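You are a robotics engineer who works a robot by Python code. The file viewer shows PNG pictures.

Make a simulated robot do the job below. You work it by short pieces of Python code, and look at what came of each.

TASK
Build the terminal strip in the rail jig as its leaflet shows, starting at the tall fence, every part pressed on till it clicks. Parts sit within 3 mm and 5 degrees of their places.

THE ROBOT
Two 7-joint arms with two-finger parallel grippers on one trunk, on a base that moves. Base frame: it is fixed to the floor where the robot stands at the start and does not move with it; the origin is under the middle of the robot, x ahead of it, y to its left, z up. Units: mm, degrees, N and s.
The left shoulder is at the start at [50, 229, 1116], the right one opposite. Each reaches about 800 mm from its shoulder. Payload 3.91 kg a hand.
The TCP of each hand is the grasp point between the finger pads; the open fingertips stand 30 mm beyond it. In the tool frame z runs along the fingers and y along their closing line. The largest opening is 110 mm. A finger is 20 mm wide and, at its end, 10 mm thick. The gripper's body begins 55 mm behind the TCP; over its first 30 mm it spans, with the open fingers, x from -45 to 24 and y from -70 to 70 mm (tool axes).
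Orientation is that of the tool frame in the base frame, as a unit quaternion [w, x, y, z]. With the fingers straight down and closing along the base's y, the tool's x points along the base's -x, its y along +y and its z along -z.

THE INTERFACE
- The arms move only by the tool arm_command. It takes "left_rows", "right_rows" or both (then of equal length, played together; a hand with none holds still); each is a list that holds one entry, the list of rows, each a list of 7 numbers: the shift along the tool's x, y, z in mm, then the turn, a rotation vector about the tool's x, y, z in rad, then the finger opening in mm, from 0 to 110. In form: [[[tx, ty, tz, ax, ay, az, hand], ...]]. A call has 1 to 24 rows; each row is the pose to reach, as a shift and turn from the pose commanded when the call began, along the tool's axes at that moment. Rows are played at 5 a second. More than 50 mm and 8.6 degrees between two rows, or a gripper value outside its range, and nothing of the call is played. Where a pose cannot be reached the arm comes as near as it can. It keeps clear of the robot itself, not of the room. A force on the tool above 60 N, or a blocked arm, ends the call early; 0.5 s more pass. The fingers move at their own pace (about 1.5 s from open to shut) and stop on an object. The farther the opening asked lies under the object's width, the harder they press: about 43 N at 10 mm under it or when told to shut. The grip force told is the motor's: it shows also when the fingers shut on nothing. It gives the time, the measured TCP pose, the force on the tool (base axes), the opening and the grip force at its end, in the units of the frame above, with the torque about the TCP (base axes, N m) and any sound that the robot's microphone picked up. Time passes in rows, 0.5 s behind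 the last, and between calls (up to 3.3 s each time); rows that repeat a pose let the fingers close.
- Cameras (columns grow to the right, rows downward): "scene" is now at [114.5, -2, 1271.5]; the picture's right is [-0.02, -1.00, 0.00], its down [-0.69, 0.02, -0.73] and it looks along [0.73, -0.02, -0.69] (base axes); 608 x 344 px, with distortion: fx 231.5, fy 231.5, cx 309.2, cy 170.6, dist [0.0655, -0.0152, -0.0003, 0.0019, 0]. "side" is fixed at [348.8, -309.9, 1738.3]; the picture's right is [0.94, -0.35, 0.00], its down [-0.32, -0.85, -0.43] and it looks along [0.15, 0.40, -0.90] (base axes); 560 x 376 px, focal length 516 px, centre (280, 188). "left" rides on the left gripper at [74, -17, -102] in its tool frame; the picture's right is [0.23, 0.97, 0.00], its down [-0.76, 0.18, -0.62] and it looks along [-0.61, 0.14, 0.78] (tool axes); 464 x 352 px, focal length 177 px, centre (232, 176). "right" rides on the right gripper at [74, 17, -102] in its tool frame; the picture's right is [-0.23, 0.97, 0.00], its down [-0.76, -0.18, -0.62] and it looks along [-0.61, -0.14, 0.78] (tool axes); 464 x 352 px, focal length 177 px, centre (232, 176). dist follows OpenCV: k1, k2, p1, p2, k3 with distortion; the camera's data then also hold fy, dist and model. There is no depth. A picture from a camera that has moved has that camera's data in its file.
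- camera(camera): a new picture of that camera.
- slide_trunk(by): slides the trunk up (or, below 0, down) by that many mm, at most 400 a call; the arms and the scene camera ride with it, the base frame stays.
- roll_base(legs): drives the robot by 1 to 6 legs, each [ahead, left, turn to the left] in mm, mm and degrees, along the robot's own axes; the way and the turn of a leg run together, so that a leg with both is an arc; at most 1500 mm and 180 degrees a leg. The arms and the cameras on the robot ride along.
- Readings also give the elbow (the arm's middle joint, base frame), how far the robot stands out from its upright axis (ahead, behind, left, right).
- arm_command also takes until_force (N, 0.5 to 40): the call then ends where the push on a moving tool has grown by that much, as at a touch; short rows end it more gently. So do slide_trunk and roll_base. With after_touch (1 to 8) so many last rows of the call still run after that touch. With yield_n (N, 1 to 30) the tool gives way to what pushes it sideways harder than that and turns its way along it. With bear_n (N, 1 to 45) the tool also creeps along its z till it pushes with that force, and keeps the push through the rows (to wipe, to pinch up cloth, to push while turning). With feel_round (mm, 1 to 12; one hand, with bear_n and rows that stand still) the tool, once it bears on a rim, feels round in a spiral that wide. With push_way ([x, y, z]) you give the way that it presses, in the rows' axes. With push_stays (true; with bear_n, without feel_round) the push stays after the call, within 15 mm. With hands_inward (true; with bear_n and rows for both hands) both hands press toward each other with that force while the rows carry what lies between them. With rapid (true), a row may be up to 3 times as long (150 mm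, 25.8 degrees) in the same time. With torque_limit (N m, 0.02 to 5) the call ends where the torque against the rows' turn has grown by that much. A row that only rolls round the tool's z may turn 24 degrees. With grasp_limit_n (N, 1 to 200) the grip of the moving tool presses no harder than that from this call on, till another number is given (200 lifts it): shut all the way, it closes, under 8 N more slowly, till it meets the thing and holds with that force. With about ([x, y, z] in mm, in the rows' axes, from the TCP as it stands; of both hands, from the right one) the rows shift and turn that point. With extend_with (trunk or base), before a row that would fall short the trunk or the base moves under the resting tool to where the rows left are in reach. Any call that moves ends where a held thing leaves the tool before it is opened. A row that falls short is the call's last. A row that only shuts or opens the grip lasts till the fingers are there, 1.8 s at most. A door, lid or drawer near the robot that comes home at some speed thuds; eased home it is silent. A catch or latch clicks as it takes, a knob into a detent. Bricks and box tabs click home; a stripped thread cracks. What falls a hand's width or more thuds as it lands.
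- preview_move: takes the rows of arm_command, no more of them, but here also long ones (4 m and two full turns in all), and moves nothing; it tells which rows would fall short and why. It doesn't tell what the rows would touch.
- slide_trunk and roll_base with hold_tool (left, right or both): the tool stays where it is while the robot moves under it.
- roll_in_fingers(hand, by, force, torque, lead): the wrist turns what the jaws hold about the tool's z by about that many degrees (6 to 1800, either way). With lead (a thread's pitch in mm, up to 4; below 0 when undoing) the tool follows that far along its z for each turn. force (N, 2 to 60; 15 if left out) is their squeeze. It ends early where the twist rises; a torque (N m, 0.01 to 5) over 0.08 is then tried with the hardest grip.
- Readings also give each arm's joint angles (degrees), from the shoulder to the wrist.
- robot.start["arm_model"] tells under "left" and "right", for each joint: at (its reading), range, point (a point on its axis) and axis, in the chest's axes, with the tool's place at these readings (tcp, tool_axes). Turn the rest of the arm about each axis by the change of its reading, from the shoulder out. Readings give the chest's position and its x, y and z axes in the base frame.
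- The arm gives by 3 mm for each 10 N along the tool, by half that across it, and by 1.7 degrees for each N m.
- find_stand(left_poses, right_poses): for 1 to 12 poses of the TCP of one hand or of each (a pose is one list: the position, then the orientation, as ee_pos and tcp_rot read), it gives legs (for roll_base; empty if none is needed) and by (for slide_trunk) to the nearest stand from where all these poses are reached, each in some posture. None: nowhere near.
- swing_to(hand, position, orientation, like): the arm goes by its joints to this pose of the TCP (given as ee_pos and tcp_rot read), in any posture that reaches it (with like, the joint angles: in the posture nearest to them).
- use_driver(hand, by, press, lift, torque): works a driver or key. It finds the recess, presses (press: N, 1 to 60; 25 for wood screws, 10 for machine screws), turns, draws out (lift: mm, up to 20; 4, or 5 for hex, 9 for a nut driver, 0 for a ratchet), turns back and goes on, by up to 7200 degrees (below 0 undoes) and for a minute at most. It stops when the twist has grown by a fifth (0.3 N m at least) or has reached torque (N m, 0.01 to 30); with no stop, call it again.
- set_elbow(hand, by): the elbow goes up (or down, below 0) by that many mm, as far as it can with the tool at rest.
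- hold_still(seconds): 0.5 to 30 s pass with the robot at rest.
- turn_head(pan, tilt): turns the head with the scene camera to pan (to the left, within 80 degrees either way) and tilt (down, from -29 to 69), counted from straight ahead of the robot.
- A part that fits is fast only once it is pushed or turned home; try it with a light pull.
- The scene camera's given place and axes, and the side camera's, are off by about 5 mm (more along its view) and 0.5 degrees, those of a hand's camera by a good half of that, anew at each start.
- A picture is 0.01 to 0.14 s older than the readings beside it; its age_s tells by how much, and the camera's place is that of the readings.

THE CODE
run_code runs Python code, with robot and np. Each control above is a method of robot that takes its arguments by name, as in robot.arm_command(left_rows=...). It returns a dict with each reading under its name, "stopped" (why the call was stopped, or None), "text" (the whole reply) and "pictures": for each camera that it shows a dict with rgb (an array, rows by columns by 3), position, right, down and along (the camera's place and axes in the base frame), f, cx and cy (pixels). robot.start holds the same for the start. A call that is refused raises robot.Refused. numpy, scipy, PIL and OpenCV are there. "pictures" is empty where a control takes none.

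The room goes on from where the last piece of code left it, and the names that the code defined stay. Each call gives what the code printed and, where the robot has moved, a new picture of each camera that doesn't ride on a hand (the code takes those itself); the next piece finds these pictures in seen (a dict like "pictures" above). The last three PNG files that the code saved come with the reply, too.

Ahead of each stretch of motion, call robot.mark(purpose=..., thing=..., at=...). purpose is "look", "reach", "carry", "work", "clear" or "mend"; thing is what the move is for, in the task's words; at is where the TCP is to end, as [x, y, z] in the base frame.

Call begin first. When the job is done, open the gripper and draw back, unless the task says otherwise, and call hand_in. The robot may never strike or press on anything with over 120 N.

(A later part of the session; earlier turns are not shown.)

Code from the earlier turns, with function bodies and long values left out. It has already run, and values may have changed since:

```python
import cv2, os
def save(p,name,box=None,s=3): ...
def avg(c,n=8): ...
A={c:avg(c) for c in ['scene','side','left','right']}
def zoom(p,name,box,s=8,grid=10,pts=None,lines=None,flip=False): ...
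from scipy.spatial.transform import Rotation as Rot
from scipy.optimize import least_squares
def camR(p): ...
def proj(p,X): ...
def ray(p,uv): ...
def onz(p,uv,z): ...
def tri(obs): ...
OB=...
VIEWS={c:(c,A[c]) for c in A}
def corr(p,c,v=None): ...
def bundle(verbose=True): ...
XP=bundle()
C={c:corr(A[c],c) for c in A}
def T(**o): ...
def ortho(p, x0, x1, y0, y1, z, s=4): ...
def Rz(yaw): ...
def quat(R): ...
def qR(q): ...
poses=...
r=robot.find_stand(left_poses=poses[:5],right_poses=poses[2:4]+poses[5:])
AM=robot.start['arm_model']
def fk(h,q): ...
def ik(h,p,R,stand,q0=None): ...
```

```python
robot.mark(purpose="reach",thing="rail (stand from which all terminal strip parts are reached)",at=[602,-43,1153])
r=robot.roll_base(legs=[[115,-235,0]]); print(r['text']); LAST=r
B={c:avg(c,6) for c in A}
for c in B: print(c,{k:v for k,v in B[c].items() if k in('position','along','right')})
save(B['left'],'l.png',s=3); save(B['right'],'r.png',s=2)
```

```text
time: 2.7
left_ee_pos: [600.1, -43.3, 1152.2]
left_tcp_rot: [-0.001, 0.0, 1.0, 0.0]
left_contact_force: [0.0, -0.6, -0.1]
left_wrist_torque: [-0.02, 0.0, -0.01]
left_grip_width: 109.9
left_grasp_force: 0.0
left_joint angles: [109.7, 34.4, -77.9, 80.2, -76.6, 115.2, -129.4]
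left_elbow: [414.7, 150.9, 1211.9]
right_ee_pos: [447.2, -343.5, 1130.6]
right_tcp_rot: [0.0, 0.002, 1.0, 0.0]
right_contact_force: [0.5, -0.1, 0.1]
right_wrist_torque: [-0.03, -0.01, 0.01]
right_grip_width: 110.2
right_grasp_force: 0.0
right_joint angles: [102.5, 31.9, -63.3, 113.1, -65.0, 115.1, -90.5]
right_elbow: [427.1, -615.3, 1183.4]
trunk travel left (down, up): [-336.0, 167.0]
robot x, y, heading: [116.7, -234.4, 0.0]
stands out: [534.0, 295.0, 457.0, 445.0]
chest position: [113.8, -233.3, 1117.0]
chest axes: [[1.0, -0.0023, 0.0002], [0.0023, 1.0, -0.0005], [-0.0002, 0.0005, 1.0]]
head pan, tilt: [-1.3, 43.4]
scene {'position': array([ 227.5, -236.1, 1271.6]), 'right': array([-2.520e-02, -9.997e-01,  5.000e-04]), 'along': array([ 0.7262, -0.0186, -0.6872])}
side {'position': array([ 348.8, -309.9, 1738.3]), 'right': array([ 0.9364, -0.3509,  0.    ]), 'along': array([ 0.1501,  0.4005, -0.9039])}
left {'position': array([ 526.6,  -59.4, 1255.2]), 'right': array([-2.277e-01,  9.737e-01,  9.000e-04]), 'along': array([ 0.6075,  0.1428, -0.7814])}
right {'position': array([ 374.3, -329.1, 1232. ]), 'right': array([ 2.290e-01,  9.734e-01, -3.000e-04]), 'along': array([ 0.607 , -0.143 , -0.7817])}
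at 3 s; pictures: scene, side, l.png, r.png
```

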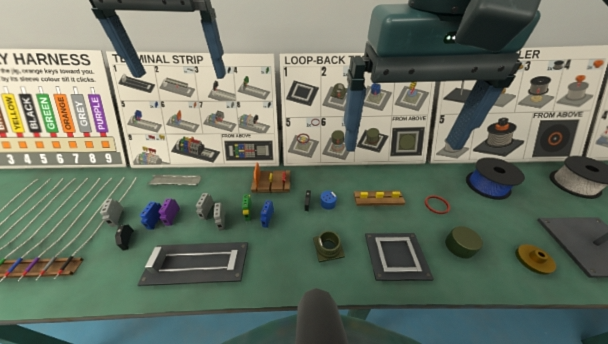

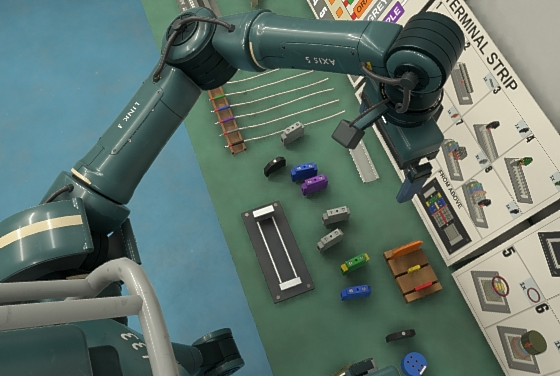

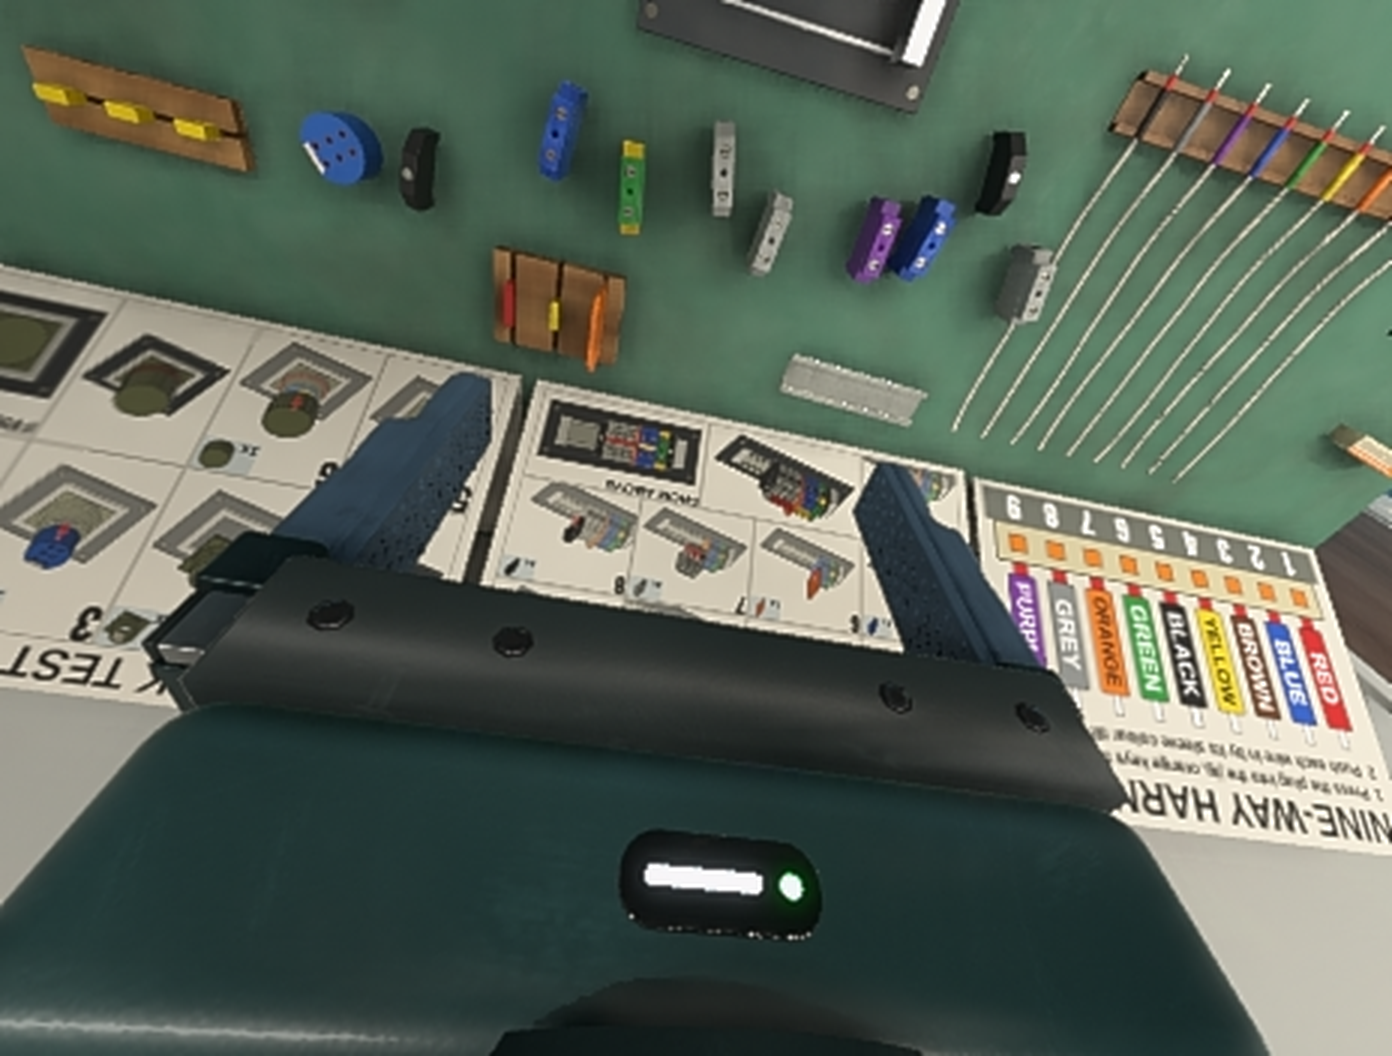

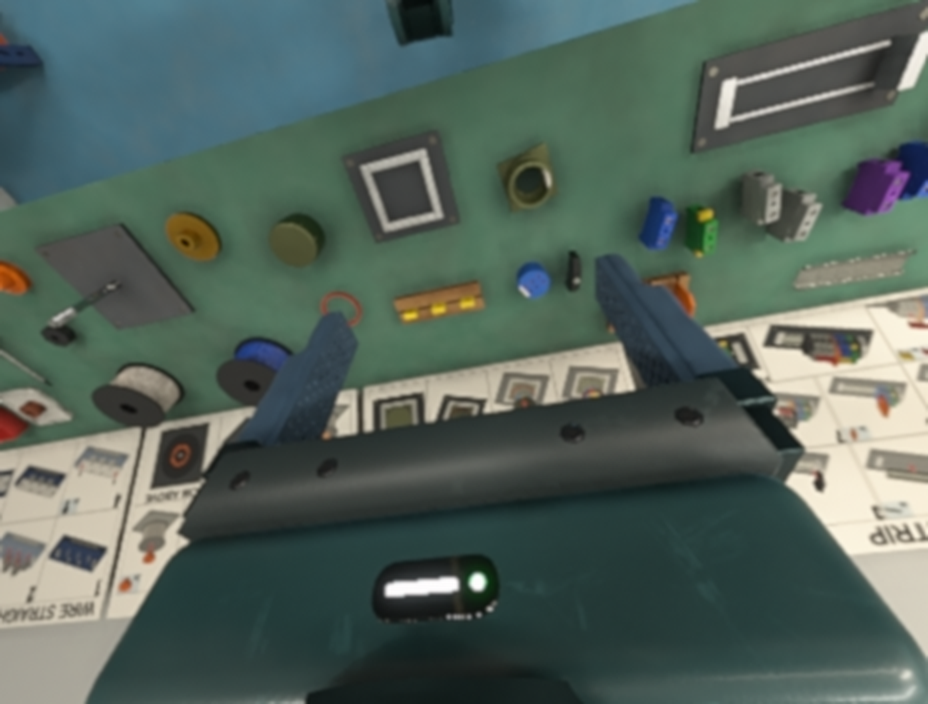

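```python
from scipy.spatial.transform import Slerp
def fkbase(r):
    t,R,_=fk('left',r['left_joint angles']); Ac=np.array(r['chest axes']).T
    return np.array(r['chest position'])+Ac@t, Ac@R
print(fkbase(LAST))
CMD={'p':np.array([600.0,-42.0,1152.7]),'R':Rz(180.05),'g':110.}
LOG=[]
def yawof(R): return np.degrees(np.arctan2(R[1,0],R[0,0]))
def tilt(R): return np.degrees(R[:2,2])
def report(r):
    p=np.array(r['left_ee_pos']);R=qR(r['left_tcp_rot']); pf,Rf=fkbase(r)
    print('t',r['time'],'stopped',r['stopped'],'| pos',p,'d',(p-CMD['p']).round(1),'fk d',(pf-CMD['p']).round(1),'yaw %.2f (cmd %.2f)'%(yawof(R),yawof(CMD['R'])),'tilt',tilt(R).round(2),'| F',r['left_contact_force'],'T',r['left_wrist_torque'],'grip',r['left_grip_width'],r['left_grasp_force'])
    known=('time','left_','right_','trunk travel','robot x','stands out','chest ','head pan')
    for l in r['text'].split('\n'):
        if not l.startswith(known) or ('mean' in l and not l.startswith('right')): print('   >>',l)
def rows_of(seq):
    return [[*map(float,CMD['R'].T@(np.array(p)-CMD['p'])),*map(float,Rot.from_matrix(CMD['R'].T@R).as_rotvec()),float(g)] for p,R,g in seq]
def play(seq,**kw):
    global LAST
    r=robot.arm_command(left_rows=[rows_of(seq)],**kw); LAST=r
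    CMD['p'],CMD['R'],CMD['g']=np.array(seq[-1][0],float),seq[-1][1],seq[-1][2]
    LOG.append((dict(CMD),{k:v for k,v in r.items() if k!='pictures'})); report(r)
    return r
def path(pts,R=None,g=None,step=38,rstep=7.5,rad=40,rwin=(0,1),gwin=(0,0.6),n=None):
    """smooth path from the commanded pose through pts (rounded corners), eased at both ends"""
    R=CMD['R'] if R is None else R; g=CMD['g'] if g is None else g
    W=[CMD['p']]+[np.array(p,float) for p in pts]
    D=[W[0]]
    for i in range(1,len(W)-1):
        a,b,c=W[i-1],W[i],W[i+1]; la,lc=np.linalg.norm(a-b),np.linalg.norm(c-b)
        ra=min(rad,la*0.5); rc=min(rad,lc*0.5)
        p0=b+(a-b)/la*ra; p2=b+(c-b)/lc*rc
        for t in np.linspace(0,1,12): D.append((1-t)**2*p0+2*t*(1-t)*b+t*t*p2)
    D.append(W[-1]); D=np.array(D); s=np.r_[0,np.cumsum(np.linalg.norm(np.diff(D,axis=0),axis=1))]+np.arange(len(D))*1e-9
    rv=Rot.from_matrix(CMD['R'].T@R).as_rotvec()
    for N in ([n] if n else range(2,25)):
        t=np.arange(0,N+1)/N; u=0.45*t+0.55*(3*t*t-2*t**3)
        w=np.clip((u-rwin[0])/(rwin[1]-rwin[0]),0,1)
        if np.diff(u).max()*s[-1]<=step and np.diff(w).max()*np.degrees(np.linalg.norm(rv))<=rstep: break
    gw=np.clip((u-gwin[0])/(gwin[1]-gwin[0]),0,1)
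    return [(np.array([np.interp(u[k]*s[-1],s,D[:,j]) for j in range(3)]),CMD['R']@Rot.from_rotvec(rv*w[k]).as_matrix(),CMD['g']+(g-CMD['g'])*gw[k]) for k in range(1,N+1)]
seq=path([[692,124,950],[692,124,890]],R=Rz(-92.6),g=56,rwin=(0,0.92))
print(len(seq)); print(robot.preview_move(left_rows=[rows_of(seq)])['text'])
robot.mark(purpose="reach",thing="rail",at=[692,124,825])
r=play(seq); print(r['text'])
L1=avg('left',4); save(L1,'l.png',s=3); print({k:v for k,v in L1.items() if k!='rgb'})
```

```text
(array([ 600.098112  ,  -42.24094573, 1152.67509061]), array([[-1.00000142e+00,  1.98655595e-03, -8.91907901e-04],
       [ 1.98731657e-03,  1.00000169e+00, -7.40646755e-04],
       [ 8.91132364e-04, -7.42878665e-04, -9.99999517e-01]]))
17
every row is in reach
t 6.5 stopped None | pos [690.5 121.9 889.4] d [-1.5 -2.1 -0.6] fk d [-1.5 -3.   0. ] yaw -92.43 (cmd -92.60) tilt [-0.08 -0.08] | F [0.1, 0.0, 0.0] T [0.03, 0.04, -0.01] grip 55.7 0.0
   >> left joints allow a turn about the tool's z of: [90.0, -250.0]
time: 6.5
left_ee_pos: [690.5, 121.9, 889.4]
left_tcp_rot: [-0.001, -0.692, 0.722, 0.0]
left_contact_force: [0.1, 0.0, 0.0]
left_wrist_torque: [0.03, 0.04, -0.01]
left_grip_width: 55.7
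left_grasp_force: 0.0
left_joint angles: [94.2, 43.1, -106.1, 61.6, -80.7, 80.0, -75.2]
left_elbow: [406.1, 191.3, 1127.9]
right_ee_pos: [448.2, -344.5, 1131.2]
right_tcp_rot: [0.0, 0.002, 1.0, 0.0]
right_contact_force: [-0.6, 0.7, -0.3]
right_wrist_torque: [0.01, 0.01, 0.01]
right_grip_width: 110.2
right_grasp_force: 0.1
right_joint angles: [102.5, 31.9, -63.3, 113.2, -65.0, 115.1, -90.5]
right_elbow: [423.9, -615.0, 1182.9]
left joints allow a turn about the tool's z of: [90.0, -250.0]
trunk travel left (down, up): [-336.0, 167.0]
robot x, y, heading: [116.9, -234.7, 0.0]
stands out: [634.0, 295.0, 492.0, 446.0]
chest position: [112.5, -234.9, 1117.5]
chest axes: [[1.0, -0.0024, 0.0], [0.0024, 1.0, 0.0], [0.0, 0.0, 1.0]]
head pan, tilt: [-1.3, 43.4]
{'position': array([705.6,  47.7, 991.6]), 'right': array([-0.9827, -0.185 ,  0.0023]), 'down': array([-0.1436,  0.7705,  0.621 ]), 'along': array([-0.1167,  0.6099, -0.7838]), 'f': 177.2, 'cx': 232.0, 'cy': 176.0, 'age_s': 0.023}
at 7 s; pictures: scene, side, l.png
```

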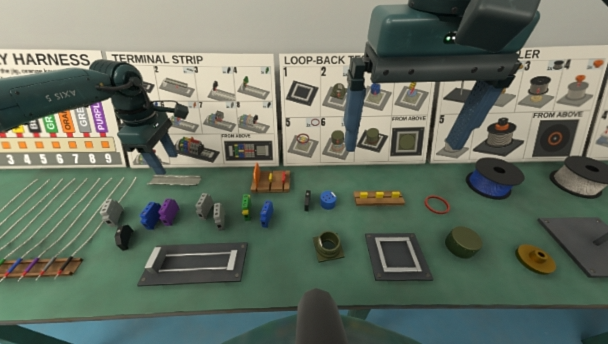

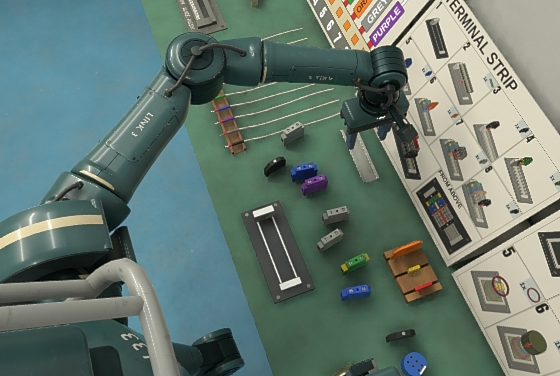

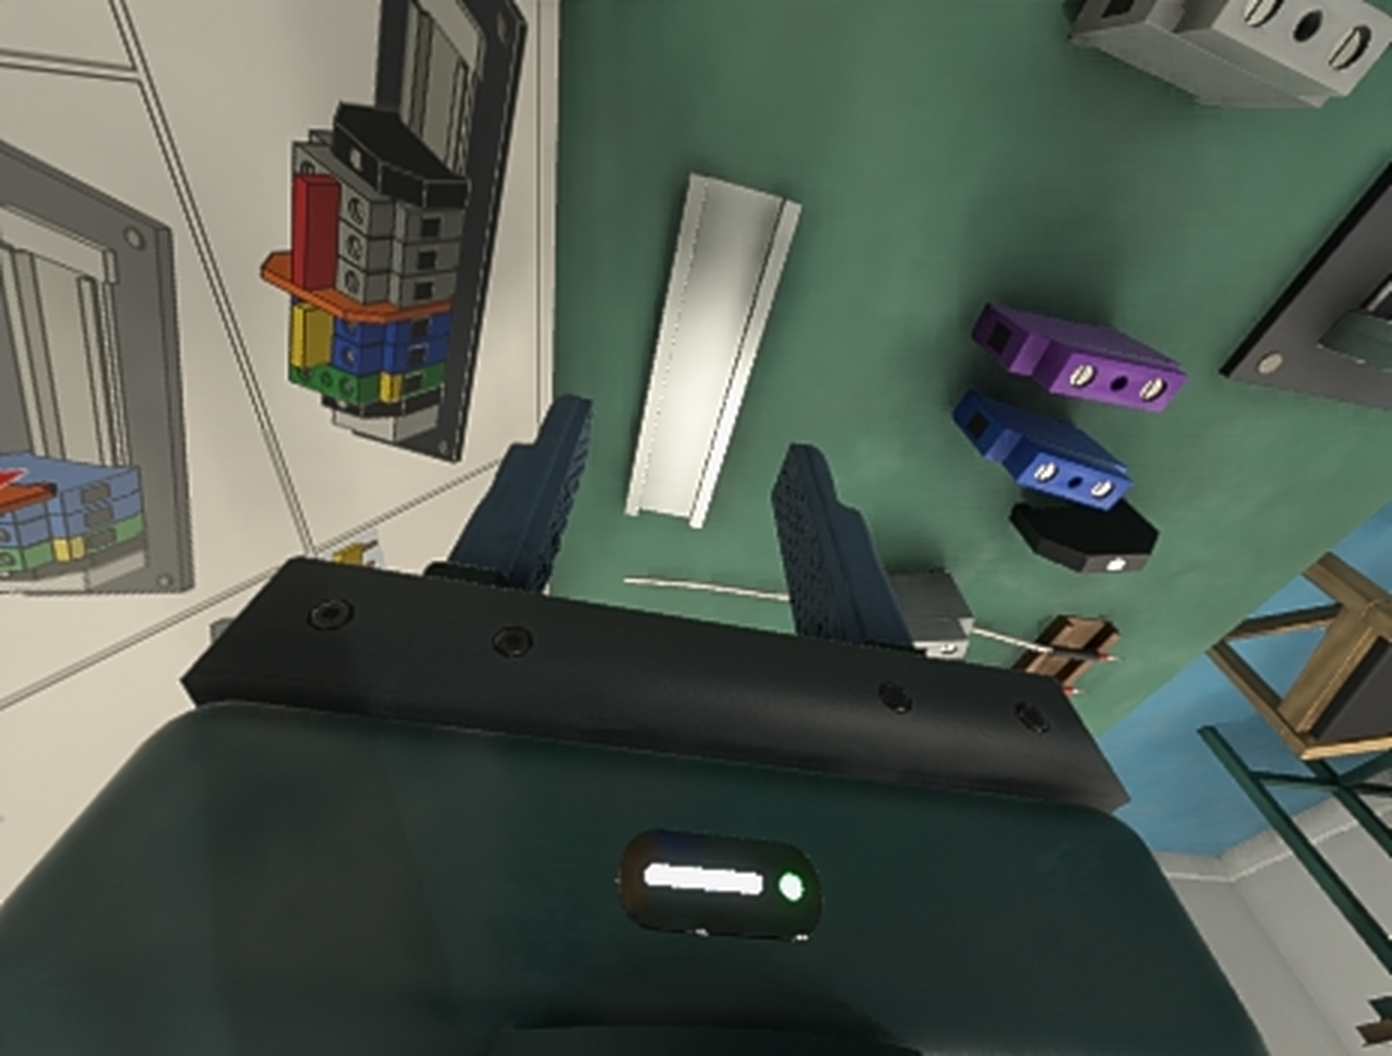

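```python
L0=B['left']
zoom(L1,'a.png',(170,45,300,190),s=9,pts=proj(corr(L1,'left'),list(XP.values())))
zoom(L1,'b.png',(305,85,464,205),s=9,pts=proj(corr(L1,'left'),list(XP.values())))
zoom(L1,'c.png',(345,0,464,50),s=12,pts=proj(corr(L1,'left'),list(XP.values())))
```

```text
at 7 s; pictures: a.png, b.png, c.png
```

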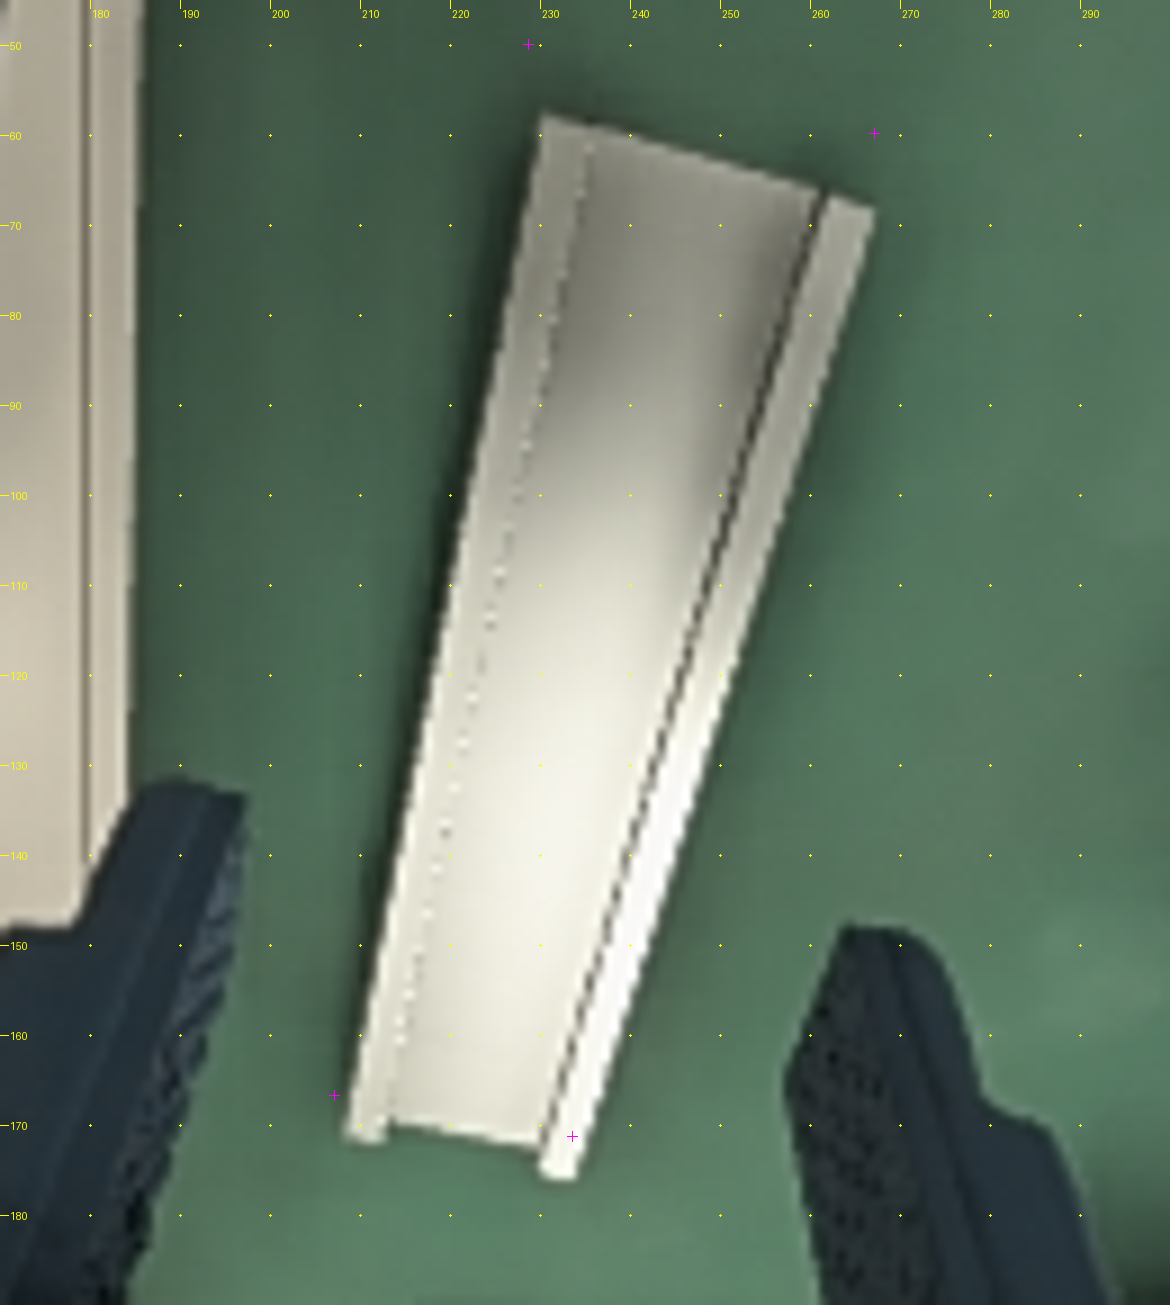

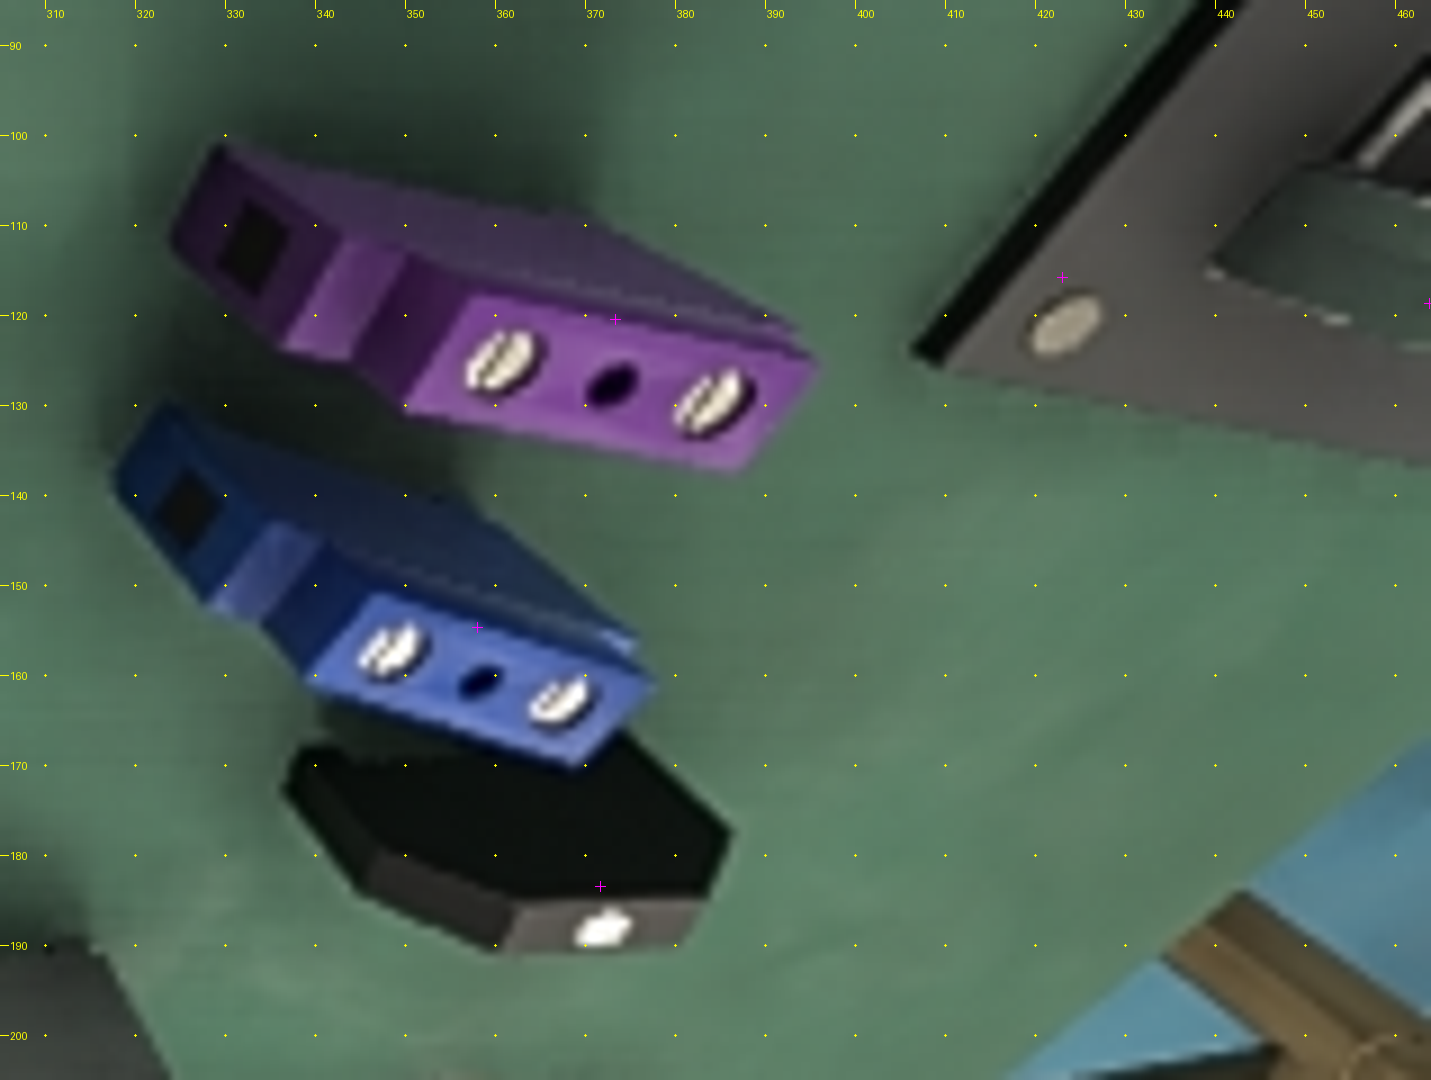

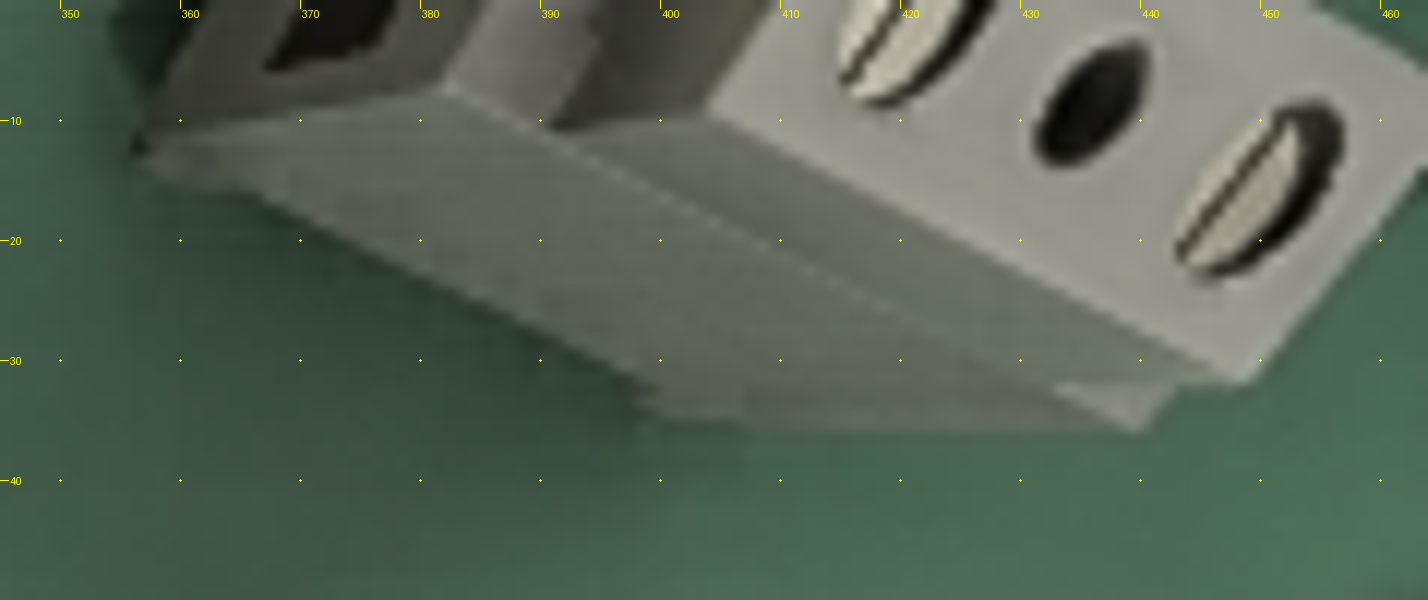

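```python
zoom(L0,'a.png',(125,0,275,130),s=9)
zoom(L0,'b.png',(245,0,365,150),s=9)
zoom(B['scene'],'c.png',(95,160,320,292),s=7)
```

```text
at 7 s; pictures: a.png, b.png, c.png
```

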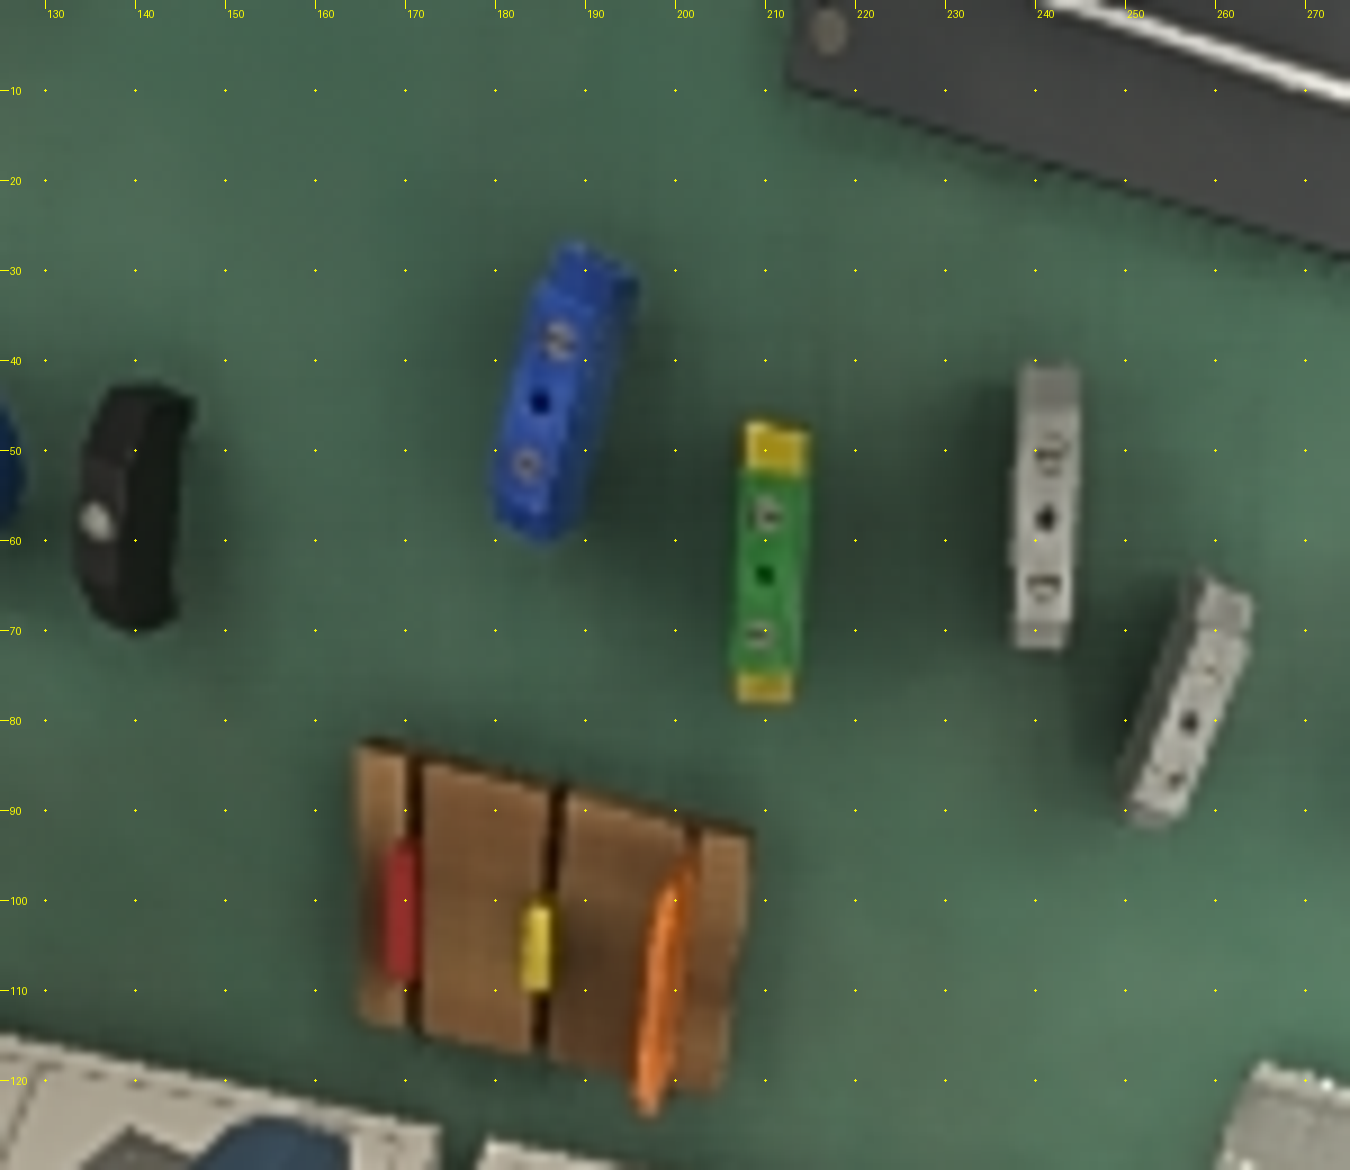

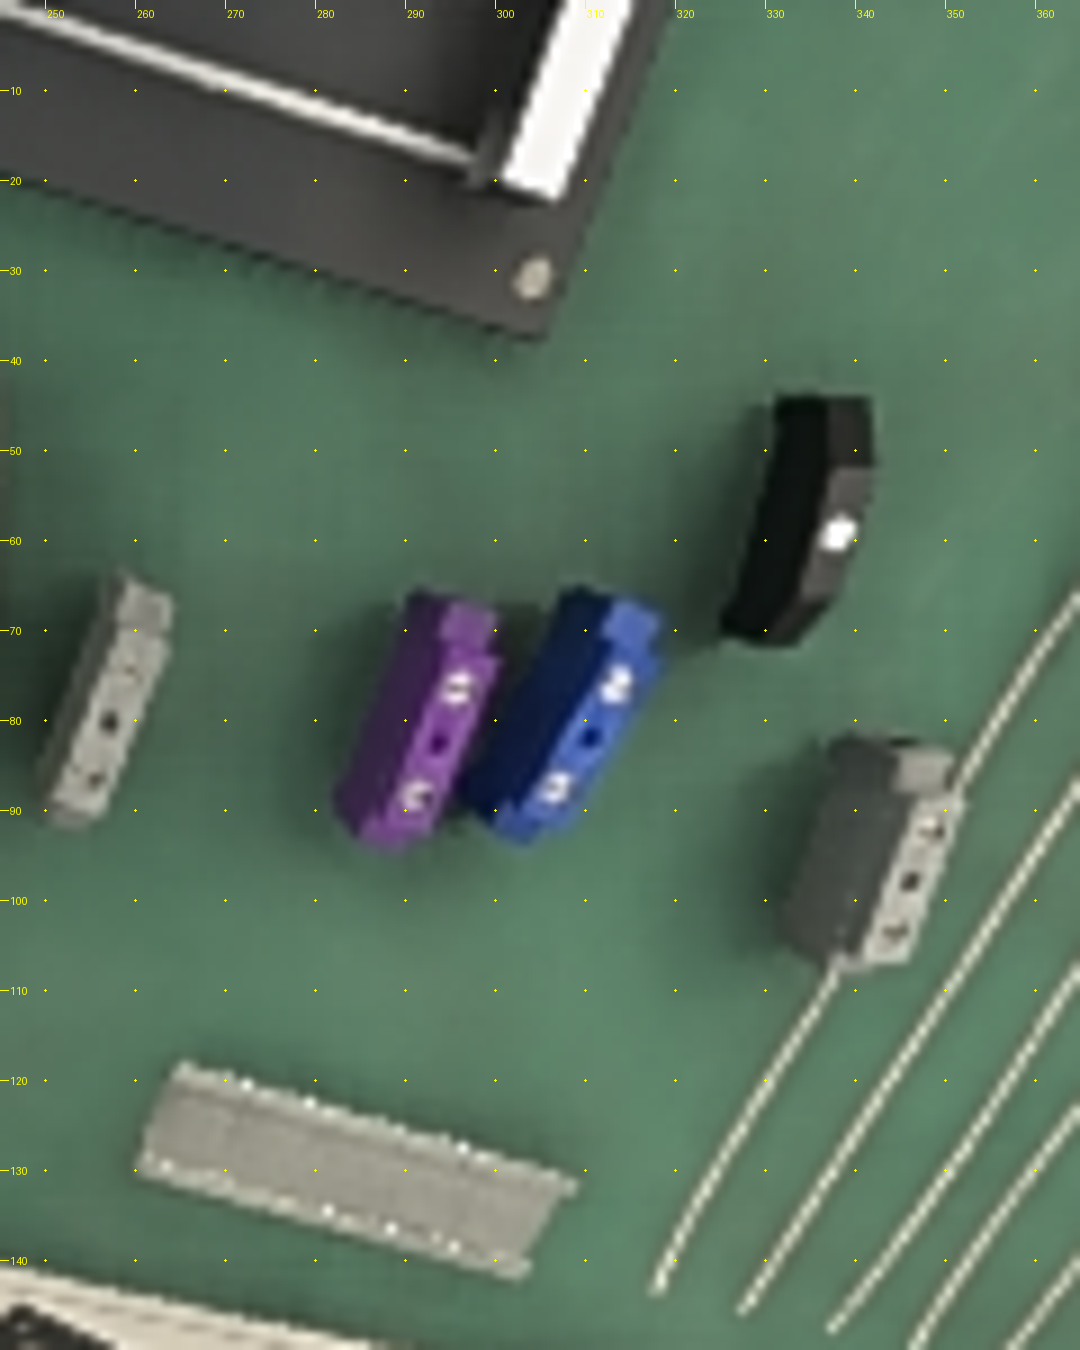

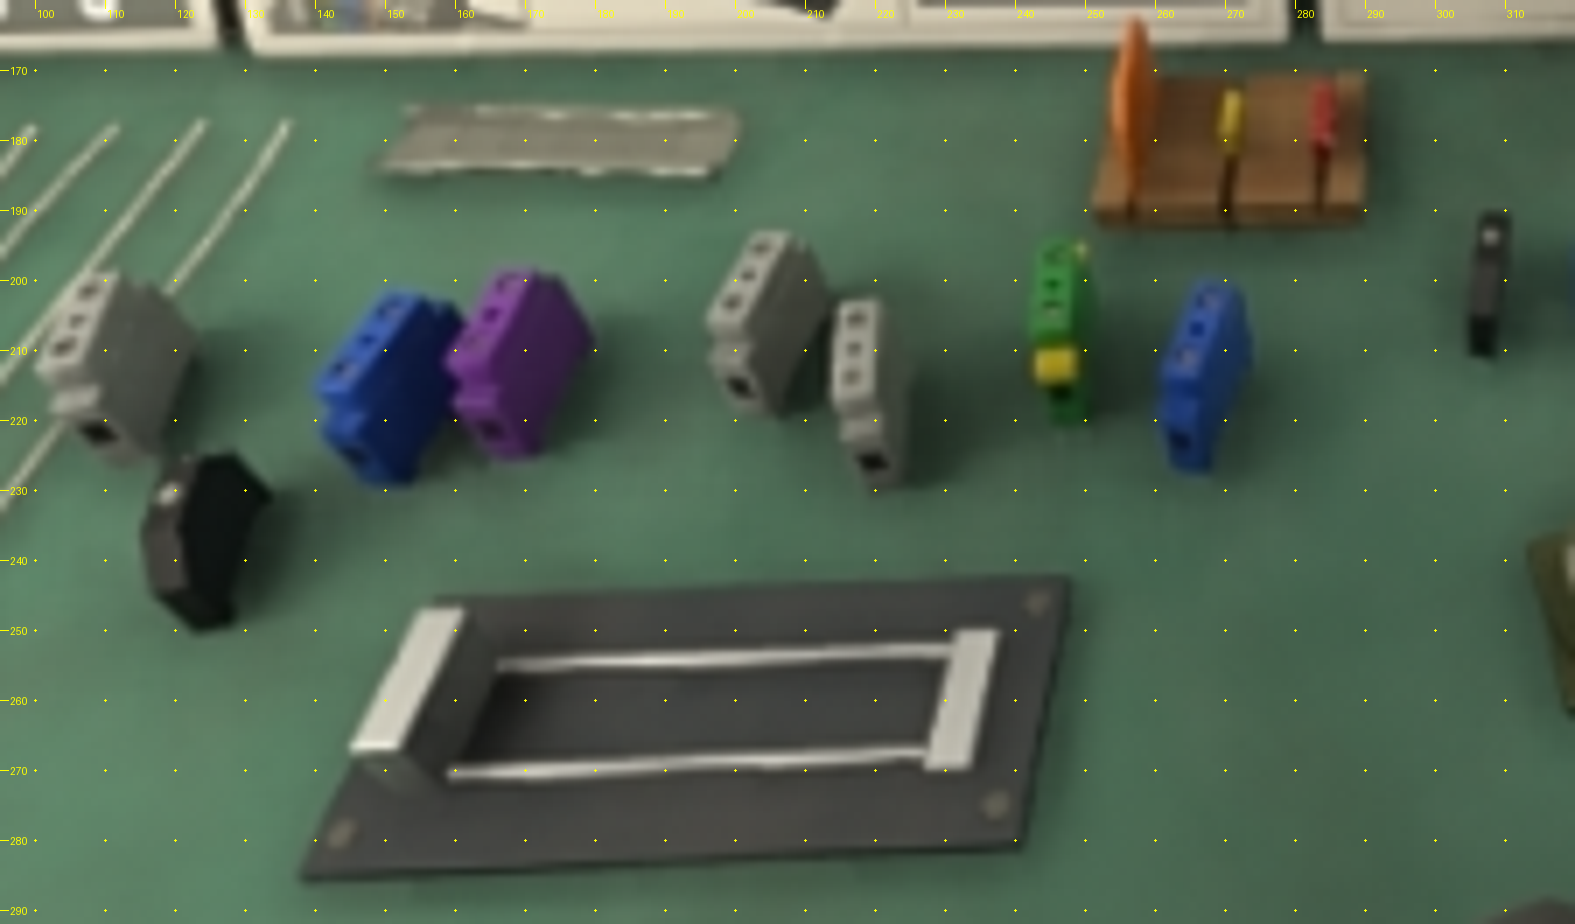

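```python
VIEWS['L0']=('left',L0); VIEWS['L1']=('left',L1); VIEWS['S1']=('scene',B['scene'])
def add(v,**o):
    for k,uv in o.items(): OB.setdefault(k,{})[v]=uv
add('L1',r_fr=(230.2,57.5),r_nr=(267.5,68.0),r_fl=(208.3,171.5),r_nl=(233.9,176.3),pu=(373.0,127.8),b1=(358.2,160.7),k1=(371.9,188.1),s_fl=(423.4,121.1),g2=(436.0,8.6))
add('L0',s_fr=(217.1,3.4),k2=(135.7,57.9),b2=(185.1,44.6),gr=(210.0,63.8),g3=(241.2,57.6),g2=(257.1,80.1),s_fl=(304.2,30.9),pu=(293.7,82.4),b1=(310.6,81.9),k1=(338.1,59.2),g1=(346.1,97.8),tf_fl=(307.1,22.5),tf_fr=(300.5,20.2),r_nr=(264.6,117.6),r_fr=(259.9,129.9),r_nl=(309.4,131.3),r_fl=(303.0,142.3))
add('S1',s_nl=(143.6,278.9),s_nr=(237.3,274.9),s_fr=(243.3,246.0),k1=(119.1,230.5),k2=(307.9,193.6),g1=(105.8,205.5),g2=(201.8,199.2),g3=(217.0,209.7),gr=(245.3,200.8),b2=(265.9,206.8),b1=(147.6,208.4),pu=(165.0,204.9),tf_nl=(144.6,267.1),tf_nr=(151.8,266.9),tf_fl=(155.0,246.9),tf_fr=(161.5,246.7),lf_nl=(226.8,269.8),lf_nr=(233.6,269.7),lf_fl=(231.5,250.0),lf_fr=(237.8,249.8))
def toolcam(v=None):
    p=dict(position=np.array([74,-17,-102.]),f=177.2,cx=232.,cy=176.)
    p['position']=TC0[0]; p['right'],p['down'],p['along']=TC0[1]
    return corr(p,'left',v)
tc=[]
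for p,r in [(A['left'],robot.start),(L1,LAST)]:
    R=qR(r['left_tcp_rot']); tc.append((R.T@(p['position']-r['left_ee_pos']),camR(p)@R)); print(tc[-1])
TC0=(np.mean([t[0] for t in tc],0),np.mean([t[1] for t in tc],0))
def fingerlines(w,cam=None):
    cam=cam or toolcam()
    return [proj(cam,[[10,s*w/2,-20],[10,s*w/2,30],[-10,s*w/2,30],[-10,s*w/2,-20]]) for s in (1,-1)]
def gam(p,g=0.55): return (255*(p['rgb']/255.)**g).astype(np.uint8)
zoom(gam(A['left']),'a.png',(135,110,325,210),s=8,lines=fingerlines(110))
zoom(gam(L1),'b.png',(165,115,295,210),s=11,lines=fingerlines(55.7))
zoom(gam(L1),'c.png',(85,180,365,255),s=5)
```

```text
(array([  74.33530313,  -17.0515647 , -100.4515647 ]), array([[ 2.26843886e-01,  9.73930908e-01, -6.62133955e-04],
       [-7.61751759e-01,  1.77000311e-01, -6.23221588e-01],
       [-6.06857569e-01,  1.41878389e-01,  7.82045021e-01]]))
(array([  73.6402791 ,  -18.09214247, -102.11891928]), array([[ 2.26538344e-01,  9.74002035e-01, -6.43081397e-04],
       [-7.62861131e-01,  1.77019540e-01, -6.21857682e-01],
       [-6.05576810e-01,  1.41365192e-01,  7.83130008e-01]]))
at 7 s; pictures: a.png, b.png, c.png
```

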